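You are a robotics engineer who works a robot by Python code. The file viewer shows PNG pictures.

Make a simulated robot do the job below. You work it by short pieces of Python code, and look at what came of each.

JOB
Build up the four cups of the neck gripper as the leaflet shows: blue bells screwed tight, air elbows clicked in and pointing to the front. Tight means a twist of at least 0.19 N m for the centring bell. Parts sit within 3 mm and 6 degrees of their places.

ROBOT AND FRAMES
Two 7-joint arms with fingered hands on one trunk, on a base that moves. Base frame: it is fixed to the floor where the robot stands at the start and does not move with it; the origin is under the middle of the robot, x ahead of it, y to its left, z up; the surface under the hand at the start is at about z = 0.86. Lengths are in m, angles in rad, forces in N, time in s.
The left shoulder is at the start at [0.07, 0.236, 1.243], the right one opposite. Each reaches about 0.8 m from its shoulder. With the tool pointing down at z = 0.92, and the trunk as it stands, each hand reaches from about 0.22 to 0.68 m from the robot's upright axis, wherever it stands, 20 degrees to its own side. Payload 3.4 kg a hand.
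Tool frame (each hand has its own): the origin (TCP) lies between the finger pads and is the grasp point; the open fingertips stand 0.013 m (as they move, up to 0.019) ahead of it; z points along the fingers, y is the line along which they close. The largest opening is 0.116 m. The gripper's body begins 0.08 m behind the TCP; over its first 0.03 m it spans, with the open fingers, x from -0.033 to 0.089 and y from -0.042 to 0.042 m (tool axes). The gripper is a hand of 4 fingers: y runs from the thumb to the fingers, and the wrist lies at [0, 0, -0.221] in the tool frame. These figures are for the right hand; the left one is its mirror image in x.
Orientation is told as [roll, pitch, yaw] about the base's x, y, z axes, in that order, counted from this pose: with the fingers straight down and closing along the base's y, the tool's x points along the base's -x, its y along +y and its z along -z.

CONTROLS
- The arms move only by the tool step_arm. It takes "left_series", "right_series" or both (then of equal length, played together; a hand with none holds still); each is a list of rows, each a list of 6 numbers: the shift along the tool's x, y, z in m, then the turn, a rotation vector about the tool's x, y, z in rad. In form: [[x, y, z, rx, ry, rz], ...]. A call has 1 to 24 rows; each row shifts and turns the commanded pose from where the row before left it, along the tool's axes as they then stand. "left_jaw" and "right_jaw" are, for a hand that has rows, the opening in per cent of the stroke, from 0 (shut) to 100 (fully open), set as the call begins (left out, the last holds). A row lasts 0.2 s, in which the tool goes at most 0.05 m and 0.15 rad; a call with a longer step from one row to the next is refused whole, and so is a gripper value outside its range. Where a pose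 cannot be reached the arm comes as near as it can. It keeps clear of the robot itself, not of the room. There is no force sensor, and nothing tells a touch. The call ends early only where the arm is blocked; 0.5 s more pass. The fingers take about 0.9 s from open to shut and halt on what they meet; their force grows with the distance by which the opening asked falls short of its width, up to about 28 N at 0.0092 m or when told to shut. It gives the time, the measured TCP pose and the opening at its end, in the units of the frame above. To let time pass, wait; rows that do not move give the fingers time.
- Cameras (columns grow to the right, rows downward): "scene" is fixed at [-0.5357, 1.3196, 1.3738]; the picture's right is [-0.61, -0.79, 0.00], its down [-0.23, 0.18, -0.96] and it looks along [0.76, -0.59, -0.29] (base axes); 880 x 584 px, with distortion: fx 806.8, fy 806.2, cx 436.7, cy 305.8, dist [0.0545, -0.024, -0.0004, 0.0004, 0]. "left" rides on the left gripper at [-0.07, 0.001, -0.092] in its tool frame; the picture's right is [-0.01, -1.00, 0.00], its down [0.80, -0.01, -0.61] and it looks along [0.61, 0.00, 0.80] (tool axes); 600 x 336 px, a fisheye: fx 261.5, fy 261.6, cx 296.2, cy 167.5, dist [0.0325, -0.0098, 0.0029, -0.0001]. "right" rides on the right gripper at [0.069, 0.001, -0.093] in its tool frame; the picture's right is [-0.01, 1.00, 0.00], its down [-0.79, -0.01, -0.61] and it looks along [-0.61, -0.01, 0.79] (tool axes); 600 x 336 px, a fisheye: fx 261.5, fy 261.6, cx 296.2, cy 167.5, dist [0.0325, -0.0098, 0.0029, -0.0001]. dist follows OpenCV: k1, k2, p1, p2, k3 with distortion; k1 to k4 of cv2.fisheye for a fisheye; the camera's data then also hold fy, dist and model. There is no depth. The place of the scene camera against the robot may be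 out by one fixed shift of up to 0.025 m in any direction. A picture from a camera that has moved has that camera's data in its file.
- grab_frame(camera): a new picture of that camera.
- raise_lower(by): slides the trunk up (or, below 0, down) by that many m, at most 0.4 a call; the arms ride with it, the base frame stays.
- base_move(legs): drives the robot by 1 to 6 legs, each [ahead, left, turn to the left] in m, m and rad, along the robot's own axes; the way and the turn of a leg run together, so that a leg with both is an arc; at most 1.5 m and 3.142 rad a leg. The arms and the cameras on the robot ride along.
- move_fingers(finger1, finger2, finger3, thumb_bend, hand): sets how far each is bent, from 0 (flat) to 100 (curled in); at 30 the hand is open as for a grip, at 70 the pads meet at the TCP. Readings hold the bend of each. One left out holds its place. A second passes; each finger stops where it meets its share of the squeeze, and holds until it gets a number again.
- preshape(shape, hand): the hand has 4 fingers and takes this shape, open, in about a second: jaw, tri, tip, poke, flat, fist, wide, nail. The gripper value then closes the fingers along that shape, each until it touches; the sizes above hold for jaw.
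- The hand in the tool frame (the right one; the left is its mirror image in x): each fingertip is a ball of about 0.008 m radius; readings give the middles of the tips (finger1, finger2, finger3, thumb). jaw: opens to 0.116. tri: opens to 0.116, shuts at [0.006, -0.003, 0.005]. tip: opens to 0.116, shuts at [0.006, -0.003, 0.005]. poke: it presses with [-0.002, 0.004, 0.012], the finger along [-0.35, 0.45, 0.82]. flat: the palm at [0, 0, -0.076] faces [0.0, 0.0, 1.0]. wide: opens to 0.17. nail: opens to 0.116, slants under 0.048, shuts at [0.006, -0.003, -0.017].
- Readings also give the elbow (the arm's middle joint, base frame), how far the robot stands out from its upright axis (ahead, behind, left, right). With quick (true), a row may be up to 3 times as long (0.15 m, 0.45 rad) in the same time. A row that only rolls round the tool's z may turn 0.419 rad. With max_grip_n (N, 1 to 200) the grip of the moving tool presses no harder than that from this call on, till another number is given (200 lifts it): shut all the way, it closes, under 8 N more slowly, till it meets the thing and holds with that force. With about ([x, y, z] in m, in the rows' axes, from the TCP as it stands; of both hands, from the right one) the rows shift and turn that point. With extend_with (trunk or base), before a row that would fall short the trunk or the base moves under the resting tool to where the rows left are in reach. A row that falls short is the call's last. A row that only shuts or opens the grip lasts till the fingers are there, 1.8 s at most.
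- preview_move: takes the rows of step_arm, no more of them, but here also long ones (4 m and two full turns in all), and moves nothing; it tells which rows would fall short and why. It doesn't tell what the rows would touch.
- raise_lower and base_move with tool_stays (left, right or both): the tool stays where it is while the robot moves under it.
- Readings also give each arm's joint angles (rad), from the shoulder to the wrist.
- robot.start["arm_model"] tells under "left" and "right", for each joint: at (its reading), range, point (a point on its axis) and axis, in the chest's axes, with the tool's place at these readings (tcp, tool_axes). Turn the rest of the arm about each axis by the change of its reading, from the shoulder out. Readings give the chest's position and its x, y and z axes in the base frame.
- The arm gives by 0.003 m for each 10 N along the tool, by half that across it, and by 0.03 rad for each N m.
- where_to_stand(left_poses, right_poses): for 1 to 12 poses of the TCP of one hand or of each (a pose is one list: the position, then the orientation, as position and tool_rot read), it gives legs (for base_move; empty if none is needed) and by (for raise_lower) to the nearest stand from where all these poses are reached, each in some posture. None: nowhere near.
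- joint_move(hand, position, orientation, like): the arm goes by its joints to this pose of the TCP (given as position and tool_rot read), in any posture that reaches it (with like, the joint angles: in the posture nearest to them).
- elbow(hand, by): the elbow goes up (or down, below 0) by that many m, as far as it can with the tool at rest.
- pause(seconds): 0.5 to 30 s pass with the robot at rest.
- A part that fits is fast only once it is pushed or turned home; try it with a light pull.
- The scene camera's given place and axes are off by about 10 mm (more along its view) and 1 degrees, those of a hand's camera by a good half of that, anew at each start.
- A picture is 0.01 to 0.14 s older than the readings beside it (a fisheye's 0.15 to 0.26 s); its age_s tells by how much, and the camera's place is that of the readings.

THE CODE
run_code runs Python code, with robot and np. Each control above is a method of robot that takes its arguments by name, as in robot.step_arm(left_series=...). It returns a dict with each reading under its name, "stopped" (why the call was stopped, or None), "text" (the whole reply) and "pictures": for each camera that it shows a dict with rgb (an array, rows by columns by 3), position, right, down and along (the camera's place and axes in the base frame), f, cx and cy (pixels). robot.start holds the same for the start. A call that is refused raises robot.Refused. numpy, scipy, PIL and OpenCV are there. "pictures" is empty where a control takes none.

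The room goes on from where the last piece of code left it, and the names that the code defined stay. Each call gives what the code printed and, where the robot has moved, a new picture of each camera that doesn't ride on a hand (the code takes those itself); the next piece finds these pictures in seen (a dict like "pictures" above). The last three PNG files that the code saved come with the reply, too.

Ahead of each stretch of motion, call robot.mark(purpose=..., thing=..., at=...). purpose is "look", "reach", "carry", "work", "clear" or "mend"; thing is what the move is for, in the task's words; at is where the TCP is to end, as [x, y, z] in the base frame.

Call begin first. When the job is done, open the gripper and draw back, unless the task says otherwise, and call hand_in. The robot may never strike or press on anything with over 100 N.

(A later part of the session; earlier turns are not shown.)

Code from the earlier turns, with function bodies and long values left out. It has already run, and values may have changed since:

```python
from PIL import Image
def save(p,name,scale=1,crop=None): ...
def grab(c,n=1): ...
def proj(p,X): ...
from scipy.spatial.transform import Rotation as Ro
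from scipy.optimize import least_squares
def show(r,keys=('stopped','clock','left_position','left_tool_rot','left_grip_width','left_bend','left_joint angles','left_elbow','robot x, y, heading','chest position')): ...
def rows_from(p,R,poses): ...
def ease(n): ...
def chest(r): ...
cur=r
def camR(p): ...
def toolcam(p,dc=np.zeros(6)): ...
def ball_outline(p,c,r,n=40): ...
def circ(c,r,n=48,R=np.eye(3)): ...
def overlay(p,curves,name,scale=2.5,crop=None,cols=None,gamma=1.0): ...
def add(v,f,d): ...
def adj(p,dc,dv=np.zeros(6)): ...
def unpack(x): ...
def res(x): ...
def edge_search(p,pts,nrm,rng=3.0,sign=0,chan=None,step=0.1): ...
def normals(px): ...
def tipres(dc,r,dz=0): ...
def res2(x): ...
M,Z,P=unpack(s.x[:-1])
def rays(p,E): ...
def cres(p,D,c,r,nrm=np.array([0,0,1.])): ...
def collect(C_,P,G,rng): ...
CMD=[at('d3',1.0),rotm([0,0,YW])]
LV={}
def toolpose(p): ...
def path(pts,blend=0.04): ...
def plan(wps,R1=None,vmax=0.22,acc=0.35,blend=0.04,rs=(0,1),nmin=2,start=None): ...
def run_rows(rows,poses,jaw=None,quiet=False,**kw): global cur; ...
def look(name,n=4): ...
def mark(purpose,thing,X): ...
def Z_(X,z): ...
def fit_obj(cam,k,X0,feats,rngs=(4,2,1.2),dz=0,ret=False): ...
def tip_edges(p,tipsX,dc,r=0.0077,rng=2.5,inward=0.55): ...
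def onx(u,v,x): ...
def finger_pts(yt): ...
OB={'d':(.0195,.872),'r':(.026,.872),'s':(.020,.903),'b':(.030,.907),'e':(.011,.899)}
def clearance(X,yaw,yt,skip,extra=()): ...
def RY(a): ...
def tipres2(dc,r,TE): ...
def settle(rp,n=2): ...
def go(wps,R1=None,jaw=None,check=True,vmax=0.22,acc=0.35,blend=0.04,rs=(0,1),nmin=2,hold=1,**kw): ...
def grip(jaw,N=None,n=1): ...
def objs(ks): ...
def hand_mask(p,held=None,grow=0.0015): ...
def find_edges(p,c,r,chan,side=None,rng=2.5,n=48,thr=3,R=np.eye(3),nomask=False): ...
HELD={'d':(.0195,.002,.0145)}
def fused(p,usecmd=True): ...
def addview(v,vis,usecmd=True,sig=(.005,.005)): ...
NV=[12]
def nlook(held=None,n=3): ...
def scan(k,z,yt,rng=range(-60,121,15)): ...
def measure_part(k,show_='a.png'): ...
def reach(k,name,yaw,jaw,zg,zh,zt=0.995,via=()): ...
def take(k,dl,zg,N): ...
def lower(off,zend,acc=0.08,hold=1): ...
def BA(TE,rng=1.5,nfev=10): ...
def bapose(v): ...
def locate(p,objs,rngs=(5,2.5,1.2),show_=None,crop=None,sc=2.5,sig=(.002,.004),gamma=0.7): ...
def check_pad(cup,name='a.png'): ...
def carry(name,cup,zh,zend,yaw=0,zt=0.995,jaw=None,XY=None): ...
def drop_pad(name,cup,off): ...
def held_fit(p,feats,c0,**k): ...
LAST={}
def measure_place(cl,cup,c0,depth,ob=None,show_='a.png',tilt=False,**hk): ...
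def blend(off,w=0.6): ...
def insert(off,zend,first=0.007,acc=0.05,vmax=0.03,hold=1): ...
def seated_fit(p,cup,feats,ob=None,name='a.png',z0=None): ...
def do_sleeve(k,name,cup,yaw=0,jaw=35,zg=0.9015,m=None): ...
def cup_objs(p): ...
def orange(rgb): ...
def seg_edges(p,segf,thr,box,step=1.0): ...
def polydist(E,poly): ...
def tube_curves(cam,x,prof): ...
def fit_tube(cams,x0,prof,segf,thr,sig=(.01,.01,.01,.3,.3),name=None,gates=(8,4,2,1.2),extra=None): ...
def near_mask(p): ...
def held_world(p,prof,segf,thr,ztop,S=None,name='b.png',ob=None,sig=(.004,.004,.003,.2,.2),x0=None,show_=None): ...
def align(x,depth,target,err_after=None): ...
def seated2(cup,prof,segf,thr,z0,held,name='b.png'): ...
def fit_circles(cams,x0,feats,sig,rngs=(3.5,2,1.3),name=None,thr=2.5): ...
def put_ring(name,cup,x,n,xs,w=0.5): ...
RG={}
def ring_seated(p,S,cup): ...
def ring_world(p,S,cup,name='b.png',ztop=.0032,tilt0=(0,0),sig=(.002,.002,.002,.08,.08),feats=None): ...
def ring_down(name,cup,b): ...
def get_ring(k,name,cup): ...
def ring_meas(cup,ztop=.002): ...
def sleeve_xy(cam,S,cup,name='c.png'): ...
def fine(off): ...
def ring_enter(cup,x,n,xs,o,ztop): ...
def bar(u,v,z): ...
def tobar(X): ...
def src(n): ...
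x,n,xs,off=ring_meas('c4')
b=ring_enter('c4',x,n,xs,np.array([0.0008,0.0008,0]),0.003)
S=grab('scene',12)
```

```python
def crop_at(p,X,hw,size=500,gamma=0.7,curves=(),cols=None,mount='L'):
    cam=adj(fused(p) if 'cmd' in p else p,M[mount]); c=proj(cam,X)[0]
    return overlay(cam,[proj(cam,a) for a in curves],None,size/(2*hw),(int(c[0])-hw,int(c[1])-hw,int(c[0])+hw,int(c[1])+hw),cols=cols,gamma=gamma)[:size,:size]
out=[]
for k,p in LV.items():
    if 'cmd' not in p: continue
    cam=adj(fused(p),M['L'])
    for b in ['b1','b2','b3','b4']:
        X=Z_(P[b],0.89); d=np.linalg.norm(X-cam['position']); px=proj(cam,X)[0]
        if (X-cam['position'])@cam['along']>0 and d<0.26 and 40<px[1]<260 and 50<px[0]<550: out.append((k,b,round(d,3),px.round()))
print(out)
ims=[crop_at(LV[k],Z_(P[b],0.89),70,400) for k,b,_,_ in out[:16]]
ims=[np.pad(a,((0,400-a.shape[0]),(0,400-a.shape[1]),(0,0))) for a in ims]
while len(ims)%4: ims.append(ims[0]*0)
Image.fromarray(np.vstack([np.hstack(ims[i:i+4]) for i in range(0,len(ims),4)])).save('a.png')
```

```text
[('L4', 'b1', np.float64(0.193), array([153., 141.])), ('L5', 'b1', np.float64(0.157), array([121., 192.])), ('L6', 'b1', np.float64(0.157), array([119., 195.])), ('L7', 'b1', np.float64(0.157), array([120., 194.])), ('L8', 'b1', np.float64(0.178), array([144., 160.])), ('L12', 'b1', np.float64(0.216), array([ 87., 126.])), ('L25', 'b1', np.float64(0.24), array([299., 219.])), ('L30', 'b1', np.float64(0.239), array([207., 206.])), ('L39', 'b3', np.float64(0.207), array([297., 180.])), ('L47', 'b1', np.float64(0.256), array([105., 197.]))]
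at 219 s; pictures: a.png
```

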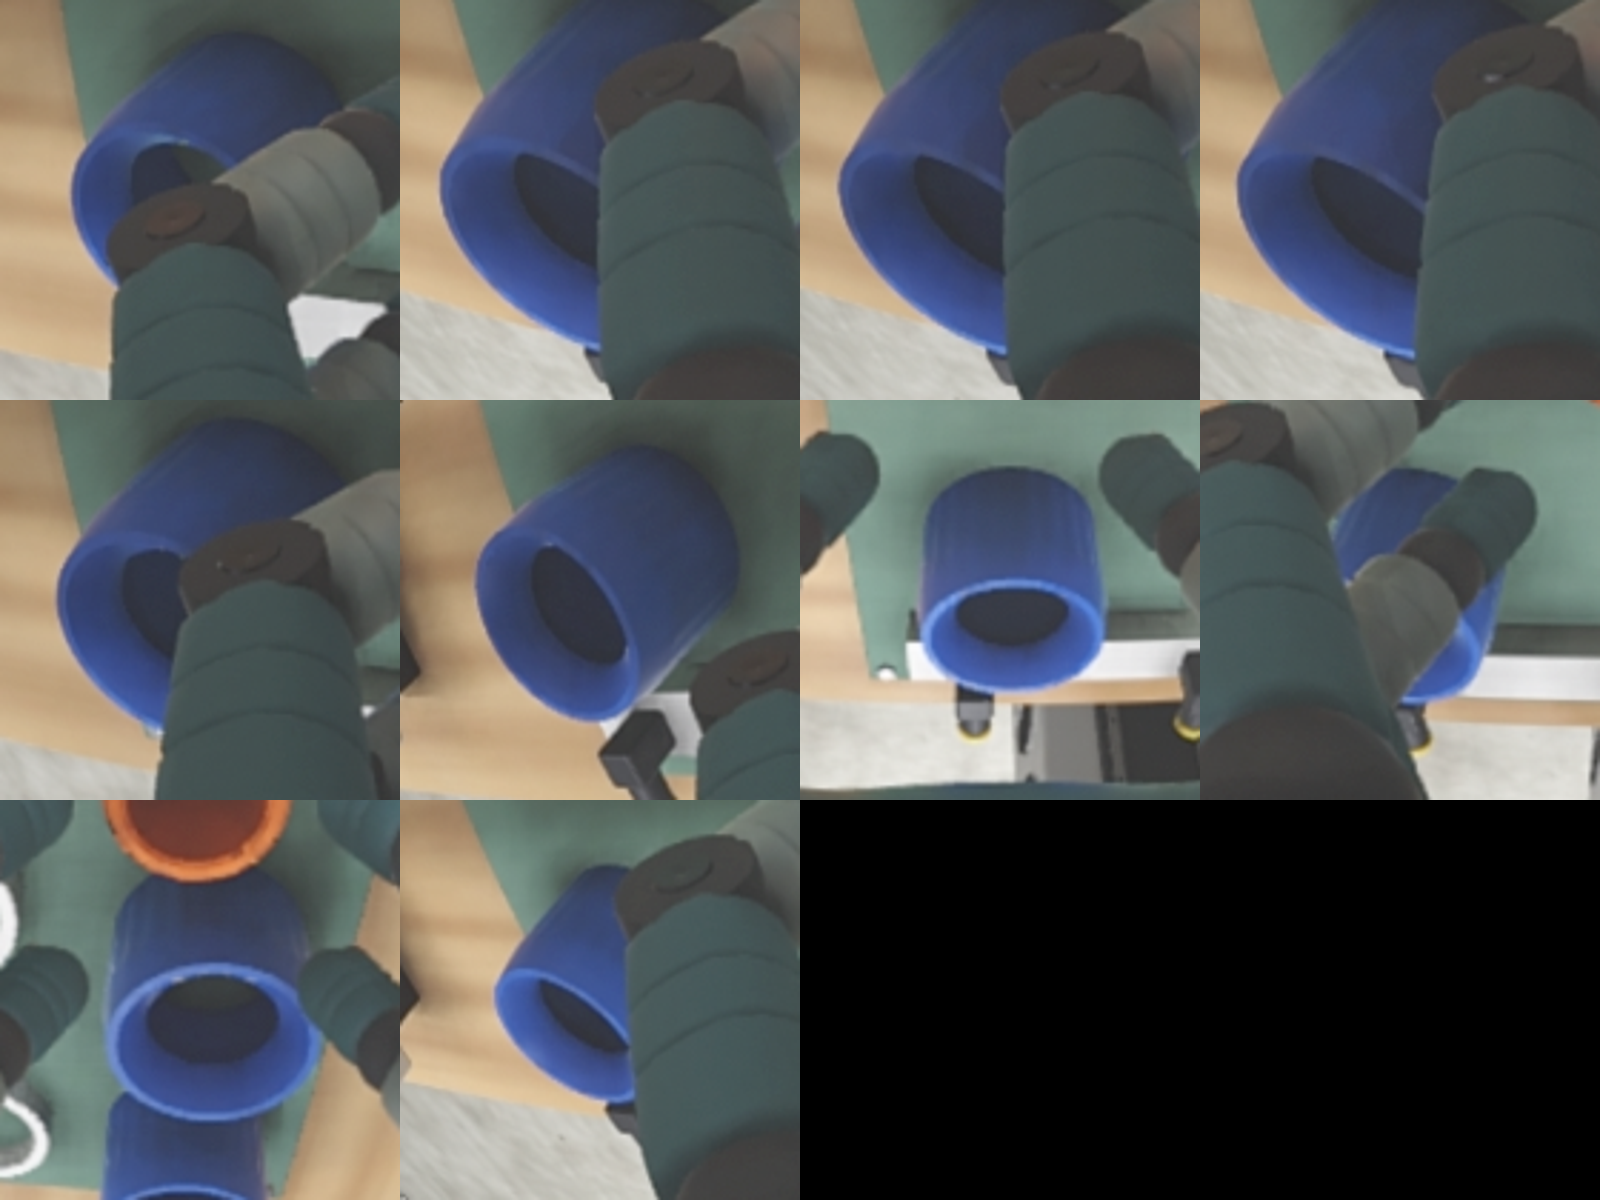

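```python
def blue(rgb):
    f=rgb.astype(float)+3; return (f[...,2]-f[...,1])/(f[...,2]+f[...,1])
def mk(k):
    p=LV[k]; cam=adj(fused(p),M['L']); q=dict(p); cam['fmask']=hand_mask(q,None,0.001); return cam
Sc=adj(S,M['S'])
views=[('b1',mk(k)) for k in ['L4','L5','L8','L12','L25','L47']]+[('b3',mk('L39')),('b3',mk('L63')),('b2',mk('L63')),('b1',Sc),('b2',Sc)]
def bprof(g): return {'out':[(g[0],g[3]),(g[0],g[2]),(g[1],0)],'in':[]}
g=np.array([0.029,0.027,0.012,0.047]); zt=0.9105
XY={k:P[k][:2].copy() for k in ['b1','b2','b3']}
offs=np.zeros((len(views),2))
Es=[]
for (b,cam) in views:
    hl=tube_curves(cam,np.r_[XY[b],zt,0,0],bprof(g))[0]; box=np.r_[hl.min(0)-14,hl.max(0)+14]; E=seg_edges(cam,blue,0.12,box)
    if 'fmask' in cam: ij=np.round(E[:,:2]).astype(int); E=E[cam['fmask'][ij[:,1],ij[:,0]]==0]
    Es.append(E)
v=np.r_[g,zt,offs.ravel()]
for gate in (7,4,2,1.2):
    sel=[]
    for i,((b,cam),E) in enumerate(zip(views,Es)):
        hl=tube_curves(cam,np.r_[XY[b]+v[5+2*i:7+2*i],v[4],0,0],bprof(v))[0]; d,nn=polydist(E[:,:2],hl); sel.append((np.abs(d)<gate)&((nn*E[:,2:]).sum(1)>0.88))
    def f(v):
        o=[polydist(E[s,:2],tube_curves(cam,np.r_[XY[b]+v[5+2*i:7+2*i],v[4],0,0],bprof(v))[0])[0]/0.4 for i,((b,cam),E,s) in enumerate(zip(views,Es,sel))]
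        return np.r_[np.concatenate(o),v[5:]/0.002,(v[4]-v[3]-0.864)/0.0002]
    ss=least_squares(f,v,loss='soft_l1',x_scale=1e-3,max_nfev=10); v=ss.x
print((v[:5]*1e3).round(2),(v[5:].reshape(-1,2)*1e3).round(1),[int(s.sum()) for s in sel],np.median(np.abs(ss.fun))*.4)
ims=[]
for i,((b,cam),E,s) in enumerate(zip(views,Es,sel)):
    x=np.r_[XY[b]+v[5+2*i:7+2*i],v[4],0,0]; hl=tube_curves(cam,x,bprof(v))[0]; c=(hl.min(0)+hl.max(0))/2; hw=80 if cam['model']=='fisheye' else 25
    ims.append(overlay(cam,[hl,E[s,:2]],None,200/hw,(int(c[0])-hw,int(c[1])-hw,int(c[0])+hw,int(c[1])+hw),cols=[(255,0,0),(255,255,0)],gamma=0.7))
while len(ims)%4: ims.append(ims[0]*0)
Image.fromarray(np.vstack([np.hstack(ims[i:i+4]) for i in range(0,len(ims),4)])).save('a.png')
def pv(poses):
    rows=rows_from(CMD[0],CMD[1],poses); return robot.preview_move(left_series=rows)['text']
for b in ['b2','b3','b4']:
    print(b,pv([(Z_(CMD[0],1.02),RY(0)),(Z_(P[b],0.97),RY(30)),(Z_(P[b],0.94),RY(30)),(Z_(P[b],0.894),RY(30))]))
```

```text
[ 28.43  26.84  25.27  46.89 910.84] [[ 6.5 -1.5]
 [ 8.3 -4.2]
 [ 5.2 -1.3]
 [ 5.4 -0.9]
 [ 7.5 -0.7]
 [ 5.6 -0.2]
 [ 1.9  2.1]
 [ 2.   0.9]
 [ 0.3  0.7]
 [ 3.1 -0.6]
 [-2.3  2.2]] [76, 111, 100, 156, 199, 98, 93, 160, 129, 104, 75] 0.1818108976292805
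b2 every row is in reach
left fingertips at the last pose, as now bent (base frame): [[0.649, 0.236, 0.889], [0.62, 0.211, 0.889], [0.667, 0.159, 0.889], [0.695, 0.184, 0.889]]
b3 every row is in reach
left fingertips at the last pose, as now bent (base frame): [[0.629, 0.319, 0.889], [0.601, 0.293, 0.889], [0.648, 0.241, 0.889], [0.675, 0.266, 0.889]]
b4 every row is in reach
left fingertips at the last pose, as now bent (base frame): [[0.595, 0.485, 0.889], [0.567, 0.459, 0.889], [0.614, 0.408, 0.889], [0.641, 0.432, 0.889]]
at 219 s; pictures: scene, a.png
```

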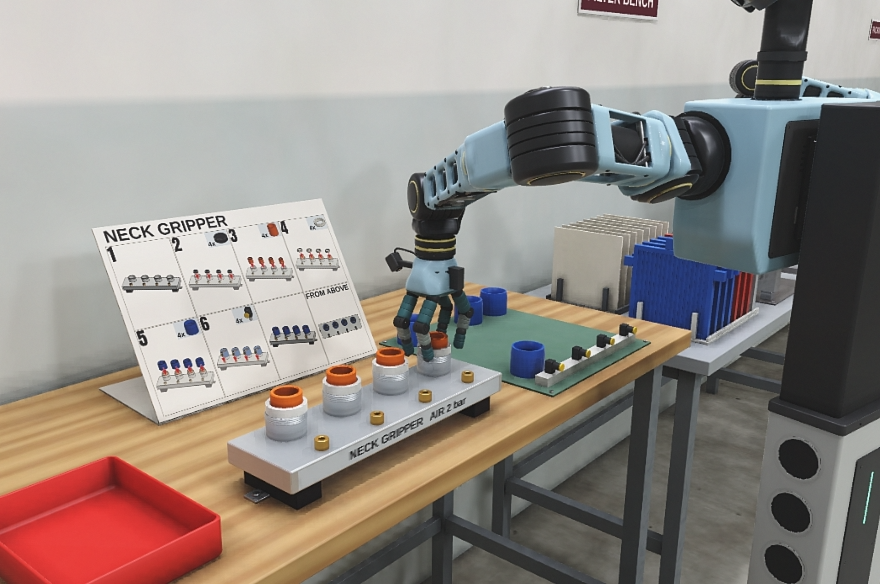

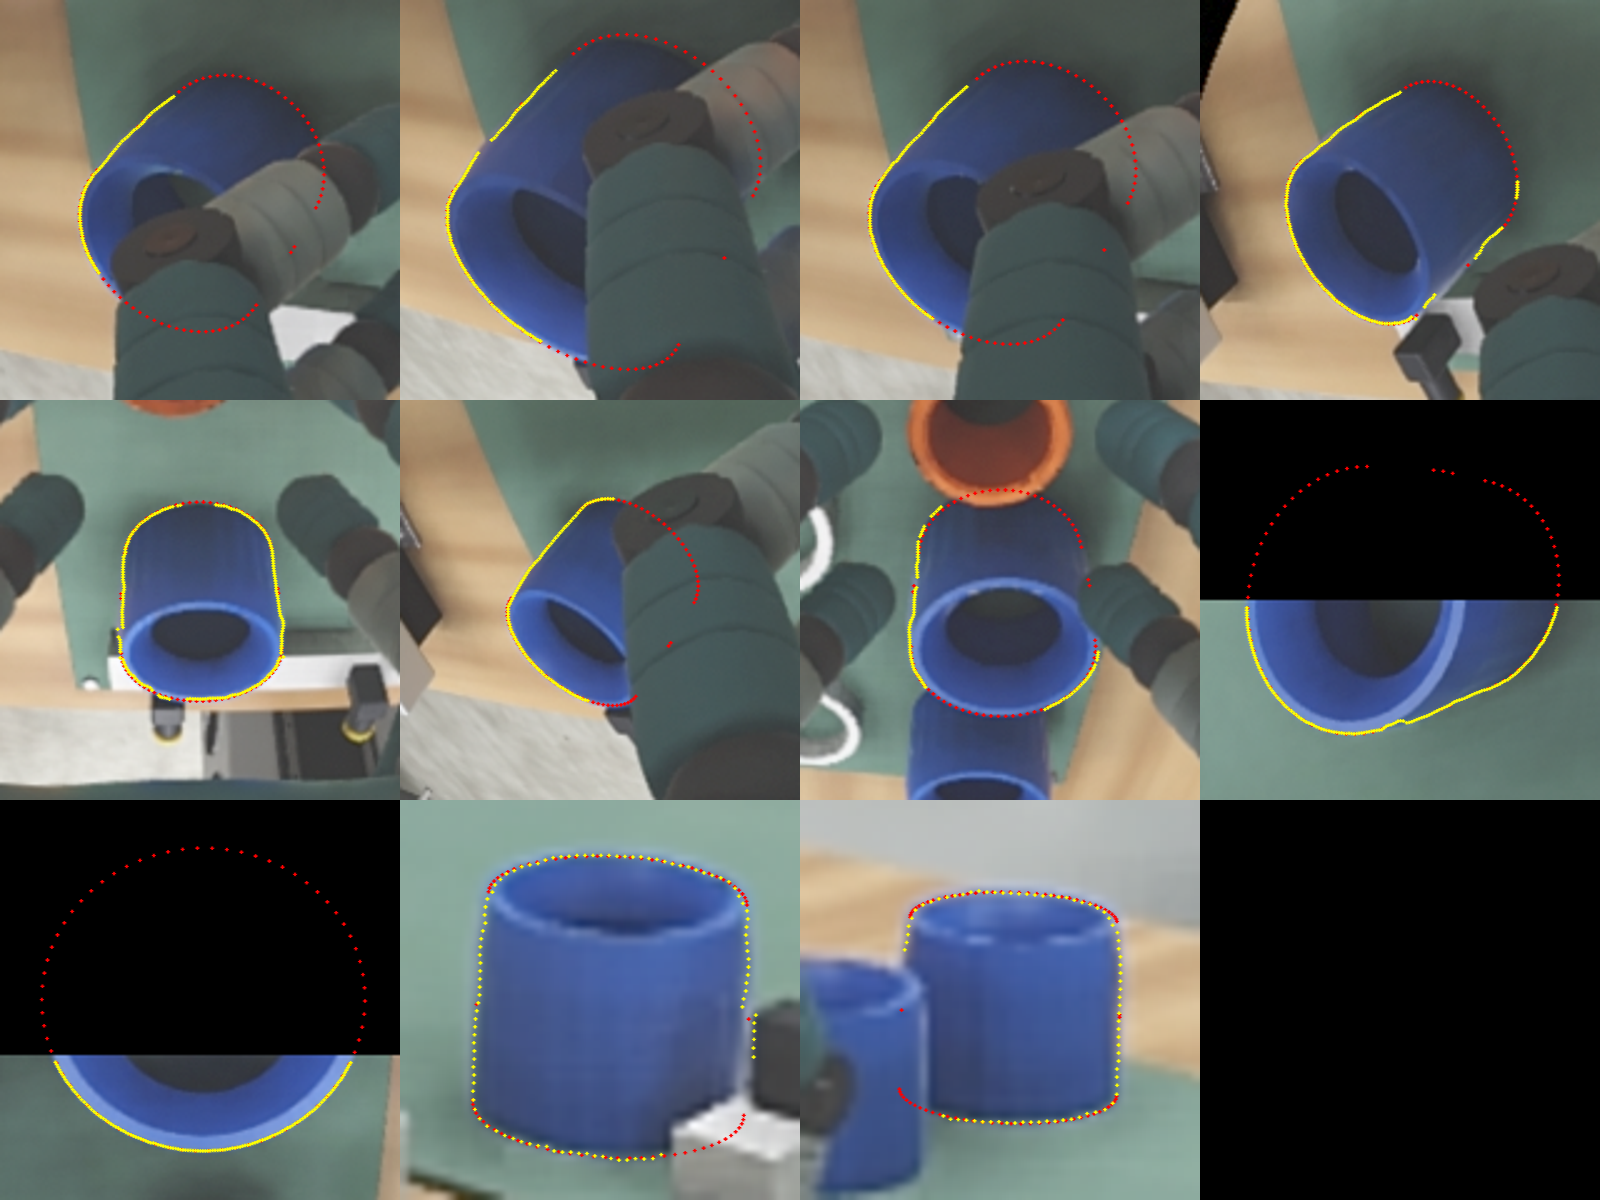

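```python
P['b1']=np.array([0.366,0.382,0.9108]); P['b3']=np.array([0.640,0.2798,0.9108]); P['b2']=np.array([0.6583,0.1968,0.9108]); P['b4'][2]=0.9108
BP={'out':[(0.0285,0.047),(0.0285,0.02),(0.0268,0)],'in':[]}
YAW=[0.0]
def trap(t,f):
    vm=1/(1-f); return np.where(t<f,vm*t*t/(2*f),np.where(t>1-f,1-vm*(1-t)**2/(2*f),vm*(t-f/2)))
def plan_y(wps,yaw,vmax=0.235,acc=0.45,blend=0.05,tw=(0,1)):
    p0,R0_=CMD; pl=path([p0]+list(wps),blend); sl=np.r_[0,np.cumsum(np.linalg.norm(np.diff(pl,axis=0),axis=1))]; L=max(sl[-1],1e-9)
    ta=min(vmax/acc,np.sqrt(L/acc)); T=L/(acc*ta)+ta; n=max(2,int(np.ceil(T/0.2))); fa=min(ta/T,0.5)
    tilt=Ro.from_matrix(R0_@RY(YAW[0]).T).as_rotvec()
    while True:
        t=np.arange(1,n+1)/n; s_=trap(t,fa); w=trap(np.clip((t-tw[0])/(tw[1]-tw[0]),0,1),min(0.4,2.0/(n*(tw[1]-tw[0]))))
        poses=[(np.array([np.interp(a*L,sl,pl[:,j]) for j in range(3)]),Ro.from_rotvec(tilt*(1-b)).as_matrix()@RY(YAW[0]+(yaw-YAW[0])*b)) for a,b in zip(s_,w)]
        rows=rows_from(p0,R0_,poses); A=np.array(rows)
        if np.linalg.norm(A[:,:3],axis=1).max()<0.049 and np.linalg.norm(A[:,3:],axis=1).max()<0.148: return rows,poses
        n+=1
def check(poses):
    k=int(np.ceil(len(poses)/24)); ps=poses[::-1][::k][::-1]
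    t=robot.preview_move(left_series=rows_from(CMD[0],CMD[1],ps))['text']
    if 'every row is in reach' not in t: print(t); raise RuntimeError('reach')
def goy(wps,yaw,jaw=None,hold=2,dry=False,kw={},**k):
    rows,poses=settle(plan_y(wps,yaw,**k),hold); check(poses); print('  rows',len(rows))
    if dry: return rows,poses
    run_rows(rows,poses,jaw,**kw); YAW[0]=yaw
def bell_mat(k):
    p=nlook(); q=fused(p); cam=adj(q,M['L']); cam['fmask']=p['mask']; tp,tR=toolpose(q)
    x,i=fit_tube([(cam,.4)],np.r_[P[k][:2],.9108,0,0],BP,blue,0.12,(.005,.005,.0004,.003,.003),'a.png')
    print(p['name'],k,'seen-model',((x[:3]-P[k])*1e3).round(1),'seen-tool',((x[:2]-tp[:2])*1e3).round(1),i); LAST.update(cam=cam,x=x); return x[:2]-tp[:2],i
print(OB); OB['b']=(0.029,0.911)
for k in ['b1','b2','b3','b4']: scan(k,0.894,0.043,range(0,181,15))
mark('reach','blue bell 1',Z_(P['b4'],0.894))
goy([Z_(CMD[0],1.018),Z_(P['b4'],0.985),Z_(P['b4'],0.936)],100,jaw=60)
dl,i=bell_mat('b4'); save(LV['L%d'%(NV[0]-1)],'b.png',2.5)
```

```text
{'d': (0.0195, 0.877), 'r': (0.026, 0.876), 's': (0.02, 0.905), 'b': (0.03, 0.911), 'e': (0.011, 0.902)}
b1 [(0, 19), (15, 9), (30, 3), (45, -7), (60, -9), (75, -1), (90, -8), (105, -9), (120, -1), (135, 1), (150, 3), (165, 9), (180, 19)]
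b2 [(0, 1), (15, -6), (30, -5), (45, 4), (60, 17), (75, 29), (90, 41), (105, 29), (120, 17), (135, 4), (150, -5), (165, -6), (180, 1)]
b3 [(0, 1), (15, -6), (30, -5), (45, 4), (60, 17), (75, 29), (90, 41), (105, 29), (120, 17), (135, 4), (150, -5), (165, -6), (180, 1)]
b4 [(0, 76), (15, 71), (30, 73), (45, 80), (60, 92), (75, 106), (90, 119), (105, 106), (120, 92), (135, 80), (150, 73), (165, 71), (180, 76)]
  rows 16
cmd [0.6044 0.445  0.936 ] read-cmd mm [1.  0.6 0.9] w 0.0694 q [1.145, 0.806, -1.199, 1.377, -1.869, 1.569, 0.904] chz 1.245 t 222.9
L68 b4 seen-model [-0.2  2.2  1.5] seen-tool [-0.6  1.2] ([298], 0.12)
at 223 s; pictures: scene, a.png, b.png
```

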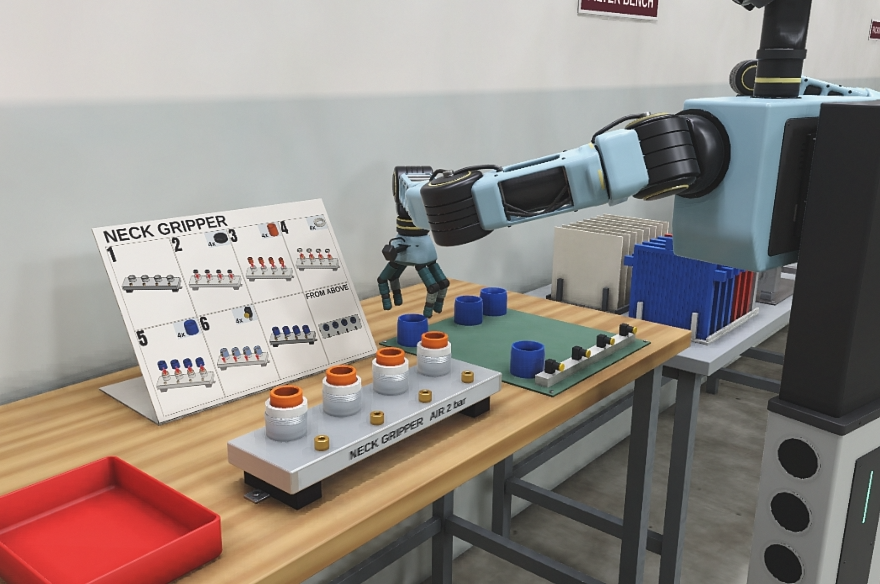

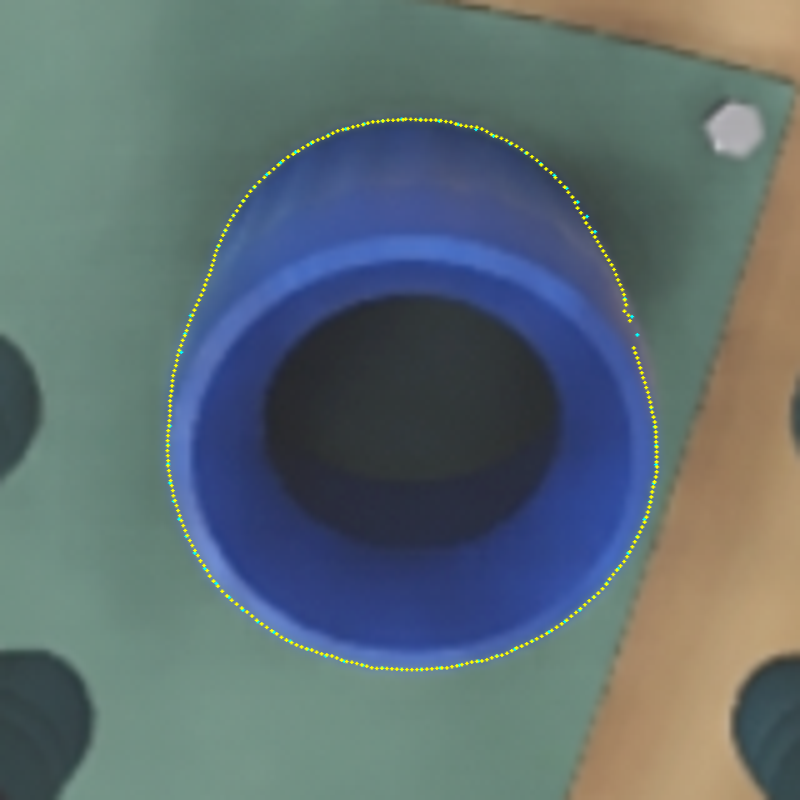

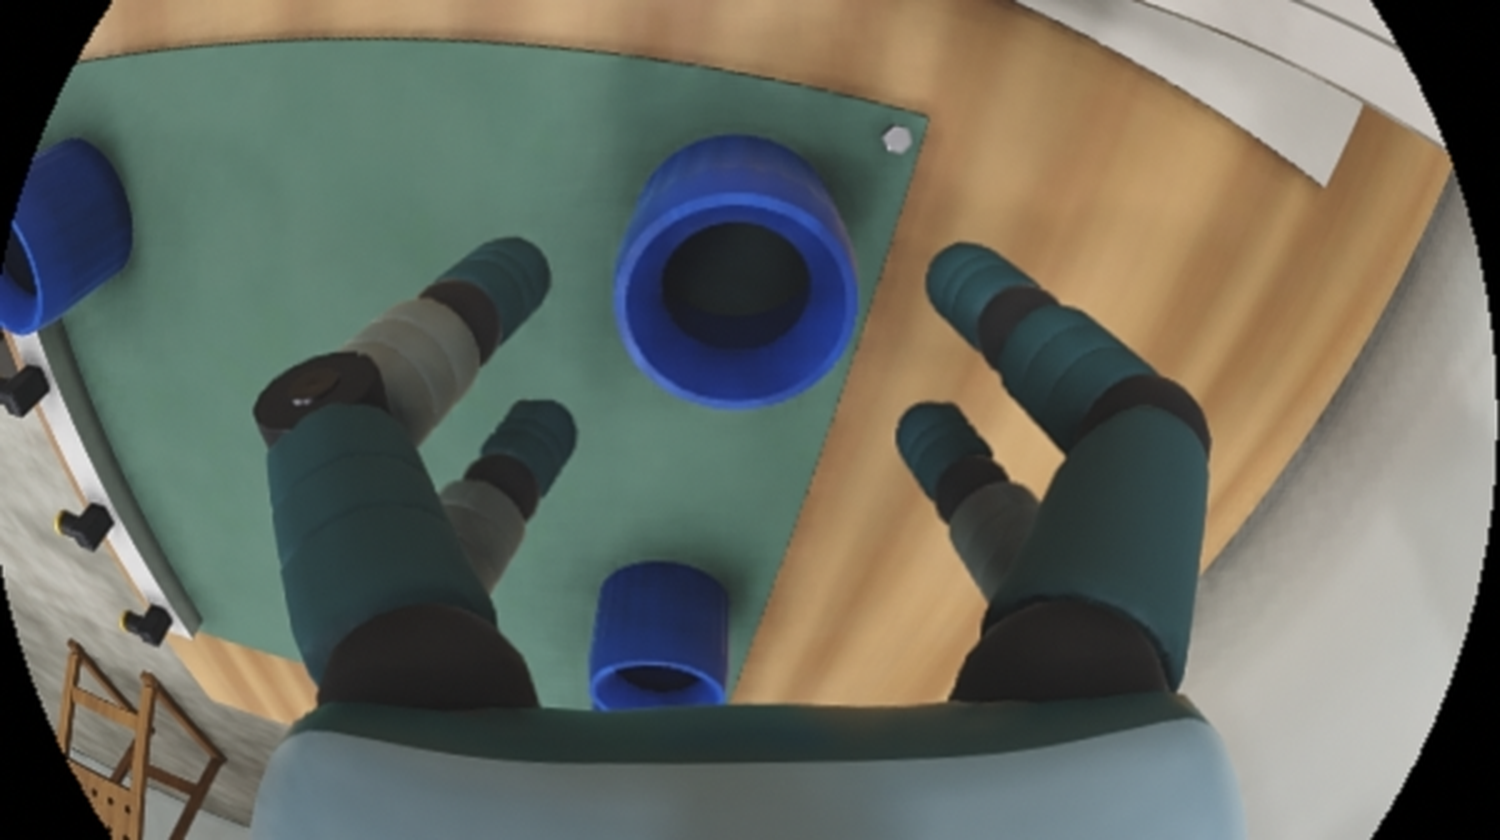

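```python
p=dict(LV['L68']); p['rgb']=grab('left',10)['rgb']; cam=adj(fused(p),M['L']); x=LAST['x'].copy()
def fitc(cam,x,r0,d0,side,fixd=False,rngs=(5,3,1.5),thr=1.2):
    v=np.array([r0,d0])
    for rng in rngs:
        E=find_edges(cam,x[:3]-[0,0,v[1]],v[0],None,side,rng,n=96,thr=thr,nomask=True); D=rays(cam,E)
        ss=least_squares(lambda v:np.r_[cres(cam,D,x[:3]-[0,0,v[1]],v[0]),(v[1]-d0)*(1e5 if fixd else 0)],v,loss='cauchy',f_scale=0.4,x_scale=1e-3); v=ss.x
    print((v*1e3).round(2),len(E),np.median(np.abs(ss.fun)).round(2)); return v,E
r=[fitc(cam,x,0.0165,0.011,None),fitc(cam,x,0.0245,0.0,None,rngs=(2,1.5)),fitc(cam,x,0.0268,0.0,None,rngs=(2,1.5))]
cv=[proj(cam,circ(x[:3]-[0,0,v[1]],v[0])) for v,E in r]+[proj(cam,circ(x[:3]-[0,0,.047],.026))]
overlay(cam,cv+[E for v,E in r],'a.png',8,(235,45,355,175),cols=[(255,0,0)]*4+[(255,255,0)]*3,gamma=0.5)
overlay(cam,[],'b.png',8,(235,45,355,175),gamma=0.5);
```

```text
[16.99 10.56] 96 0.39
[24.2   0.06] 96 0.09
[26.74 -0.04] 96 0.1
at 223 s; pictures: a.png, b.png
```

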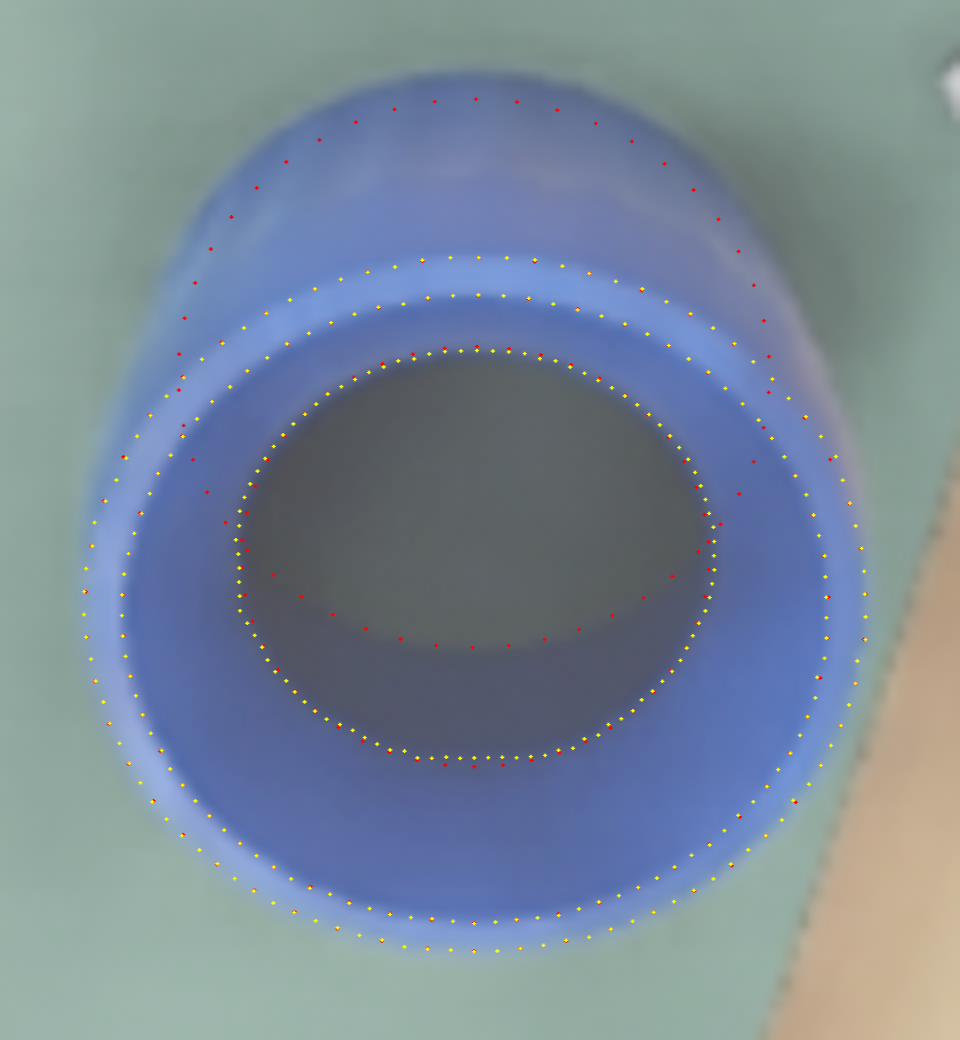

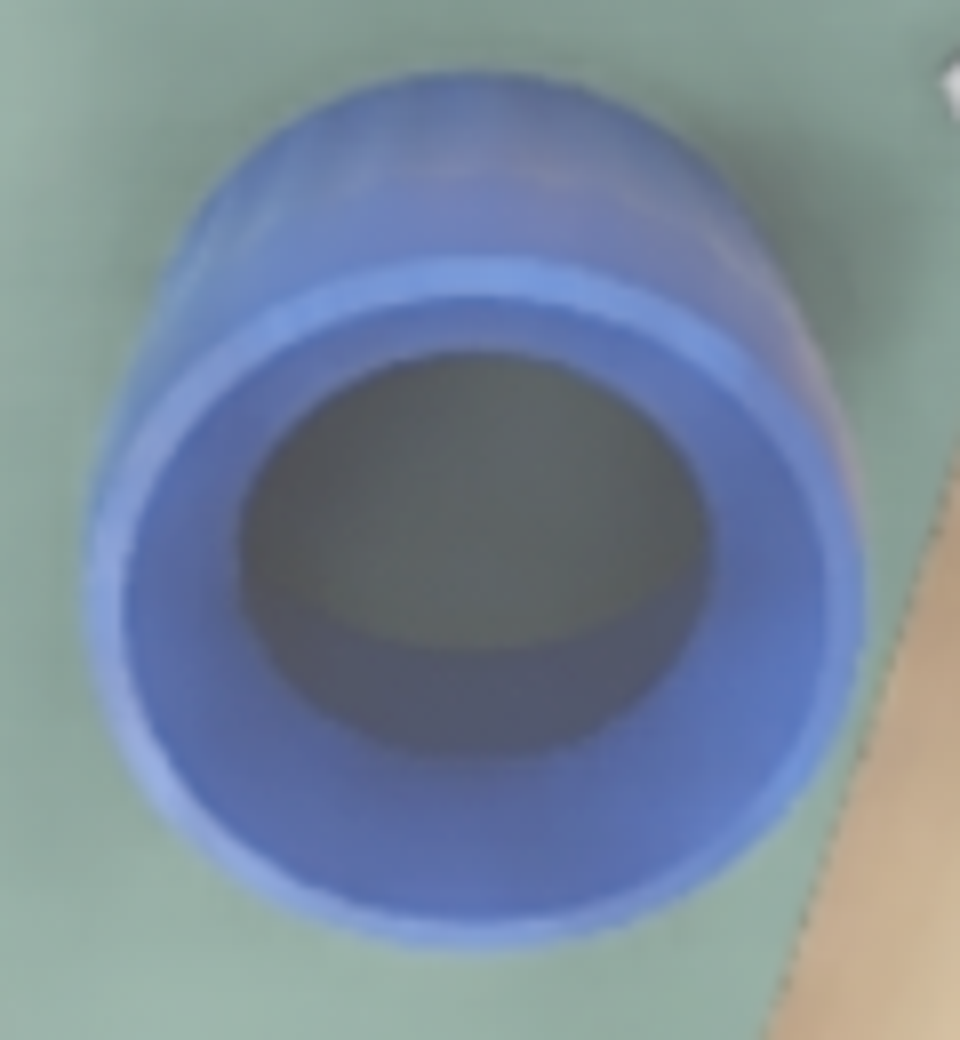

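```python
take('b4',dl*0.8,0.894,9)
print(cur['left_grip_width'])
assert 0.040<cur['left_grip_width']<0.052
tgt=np.r_[RG['c1'][:2] if 'c1' in RG else P['c1'][:2],0.9975]; print(RG,tgt)
mark('carry','blue bell 1',Z_(P['c1'],0.977))
goy([Z_(CMD[0],1.03),Z_(tgt,1.045),tgt],235,acc=0.35,blend=0.04,tw=(0.08,0.95))
print(cur['left_fingertips'])
HELD['b']=(0.029,-0.018,0.031)
p=nlook(HELD['b'],6); S=grab('scene',5); save(p,'a.png',2.5); save(S,'b.png',7,(220,320,360,460))
```

```text
cmd [0.6039 0.446  0.894 ] read-cmd mm [-2.1  0.8  0.4] w 0.0694 q [1.082, 0.787, -1.223, 1.328, -1.901, 1.482, 0.885] chz 1.245 t 224.4
cmd [0.6039 0.446  0.894 ] read-cmd mm [-2.2  0.7  0.1] w 0.0406 q [1.082, 0.787, -1.223, 1.328, -1.901, 1.482, 0.885] chz 1.245 t 226.2
  tips [[-0.0188, 0.0268, 0.0046], [0.0195, 0.0287, 0.0035], [0.0194, -0.0303, 0.0038], [-0.0177, -0.0268, 0.0038]] [57.0, 55.0, 55.0, 56.0]
0.0406
{'c1': array([ 0.2888,  0.8688,  0.9612, -0.0002, -0.0383]), 'c2': array([ 0.3093,  0.777 ,  0.961 ,  0.0236, -0.0307]), 'c3': array([ 0.3293,  0.6869,  0.9656, -0.0204, -0.0375]), 'c4': array([ 0.3499,  0.5919,  0.961 ,  0.0122, -0.0418])} [0.2888 0.8688 0.9975]
  rows 23
cmd [0.2888 0.8688 0.9975] read-cmd mm [0.  0.6 0.5] w 0.0405 q [1.049, 1.915, -1.381, 1.243, -1.306, 1.342, 2.058] chz 1.2444 t 231.8
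[[-0.0188, 0.0268, 0.0046], [0.0184, 0.0288, 0.0053], [0.018, -0.0292, 0.0039], [-0.0189, -0.0259, 0.0035]]
at 232 s; pictures: scene, a.png, b.png
```

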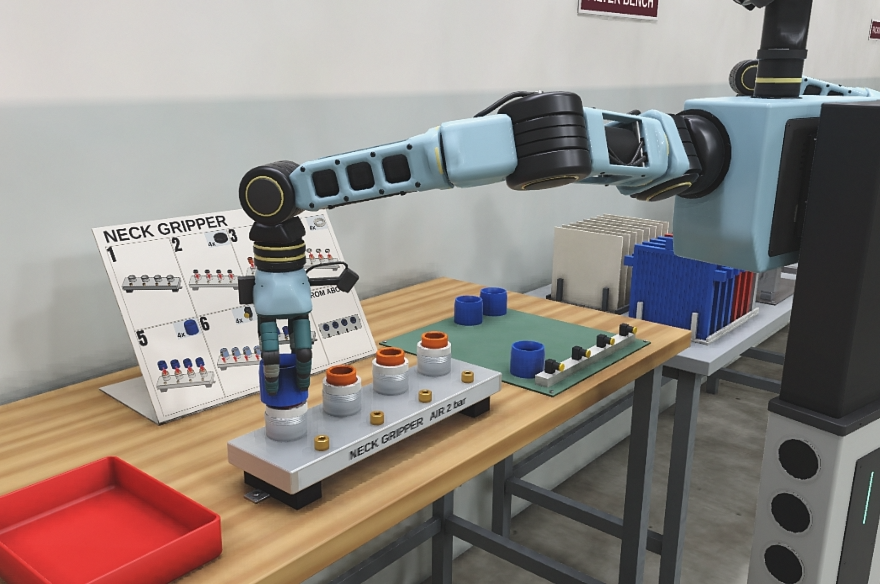

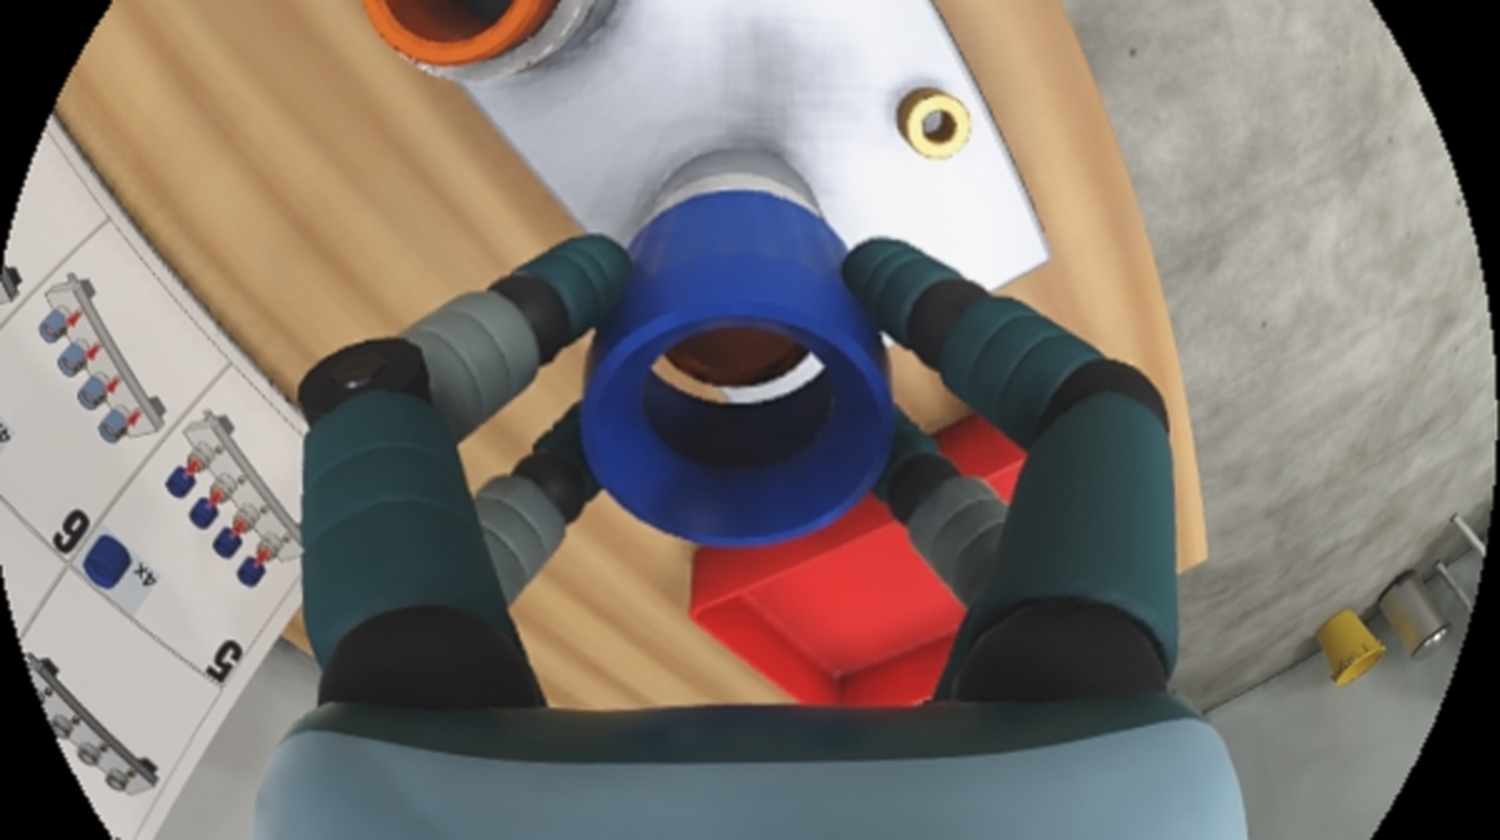

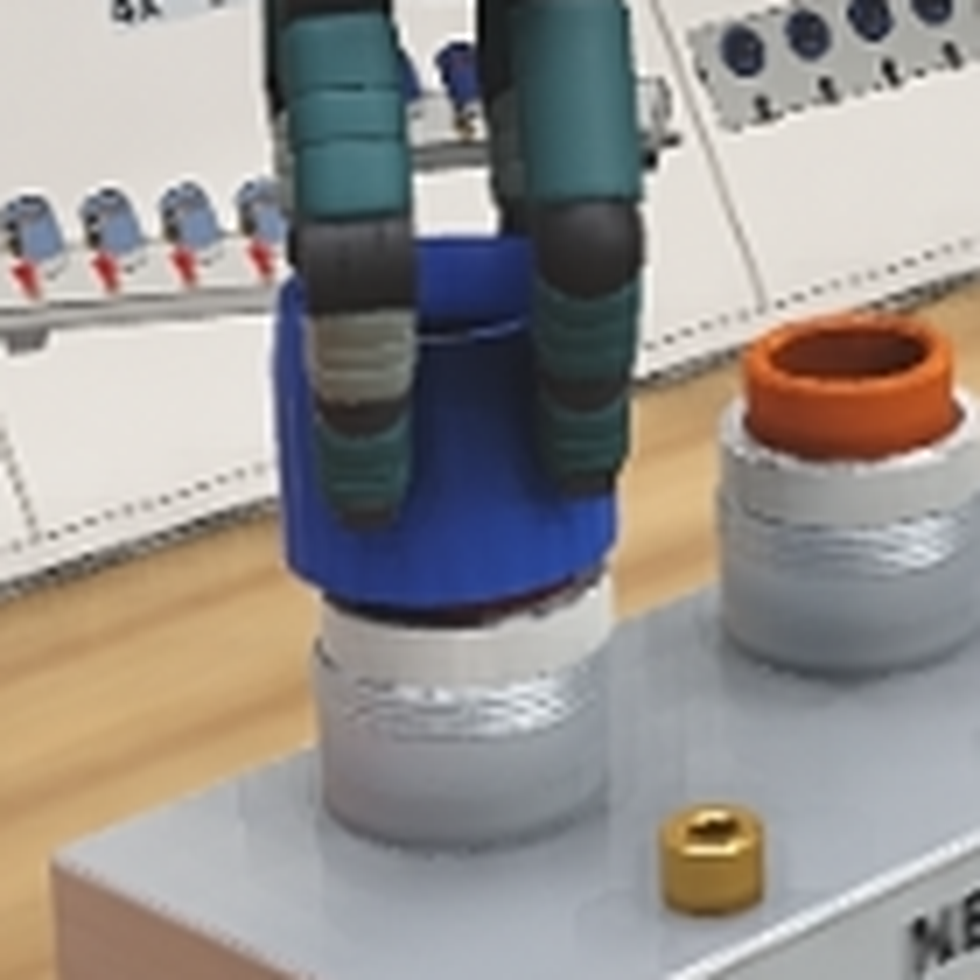

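```python
def bell_world(p,S,x0=None,name='b.png',show_=None,ztop=-0.017):
    tp,R,cam,info=locate(fused(p),cup_objs(p),rngs=(4,2.5,1.5),sig=(.0012,.003),show_=show_); cam['fmask']=near_mask(p)
    Sc=adj(S,M['S'])
    if x0 is None: x0=np.r_[tp+R@[0,0,ztop],0,0]
    x,i2=fit_tube([(cam,0.4),(Sc,0.4)],x0,BP,blue,0.12,(.004,.004,.003,.1,.1),name,gates=(6,4,2,1.2))
    n=Ro.from_rotvec([x[3],x[4],0]).as_matrix()[:,2]; LAST.update(err=tp-p['cmd'][0],tp=tp,R=R,cam=cam,n=n,x=x)
    print(p['name'],'tool-cmd',((tp-p['cmd'][0])*1e3).round(1),info,'top in tool',(R.T@(x[:3]-tp)*1e3).round(1),'tilt deg',np.degrees(x[3:]).round(1),i2)
    return x,n
x,n=bell_world(p,S,show_='a.png'); b=x[:3]-n*0.047; print('bottom-cup',((b-P['c1'])*1e3).round(1))
cam=dict(LAST['cam']); cam['mask']=near_mask(p)
x2,i2=fit_circles([(cam,0.4)],x,[(.0268,0,None,(0,)),(.0242,0,'far',(0,)),(.0285,.047,'near',(0,)),(.0263,.047,'far',(0,))],(.002,.002,.002,.05,.05),name='c.png',rngs=(2,1.5))
n2=Ro.from_rotvec([x2[3],x2[4],0]).as_matrix()[:,2]; print(((x2[:3]-n2*.047-P['c1'])*1e3).round(1),np.degrees(x2[3:]).round(1),i2)
```

```text
L69 tool-cmd [-0.   0.1  0.7] (56, 0.27) top in tool [  2.2  -0.  -17.4] tilt deg [-0.6  0.7] ([296, 67], 0.28)
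bottom-cup [-0.3  0.5 19.3]
[-0.2  0.4 19.3] [-0.4  0.3] (169, 0.11)
at 232 s; pictures: a.png, b.png, c.png
```

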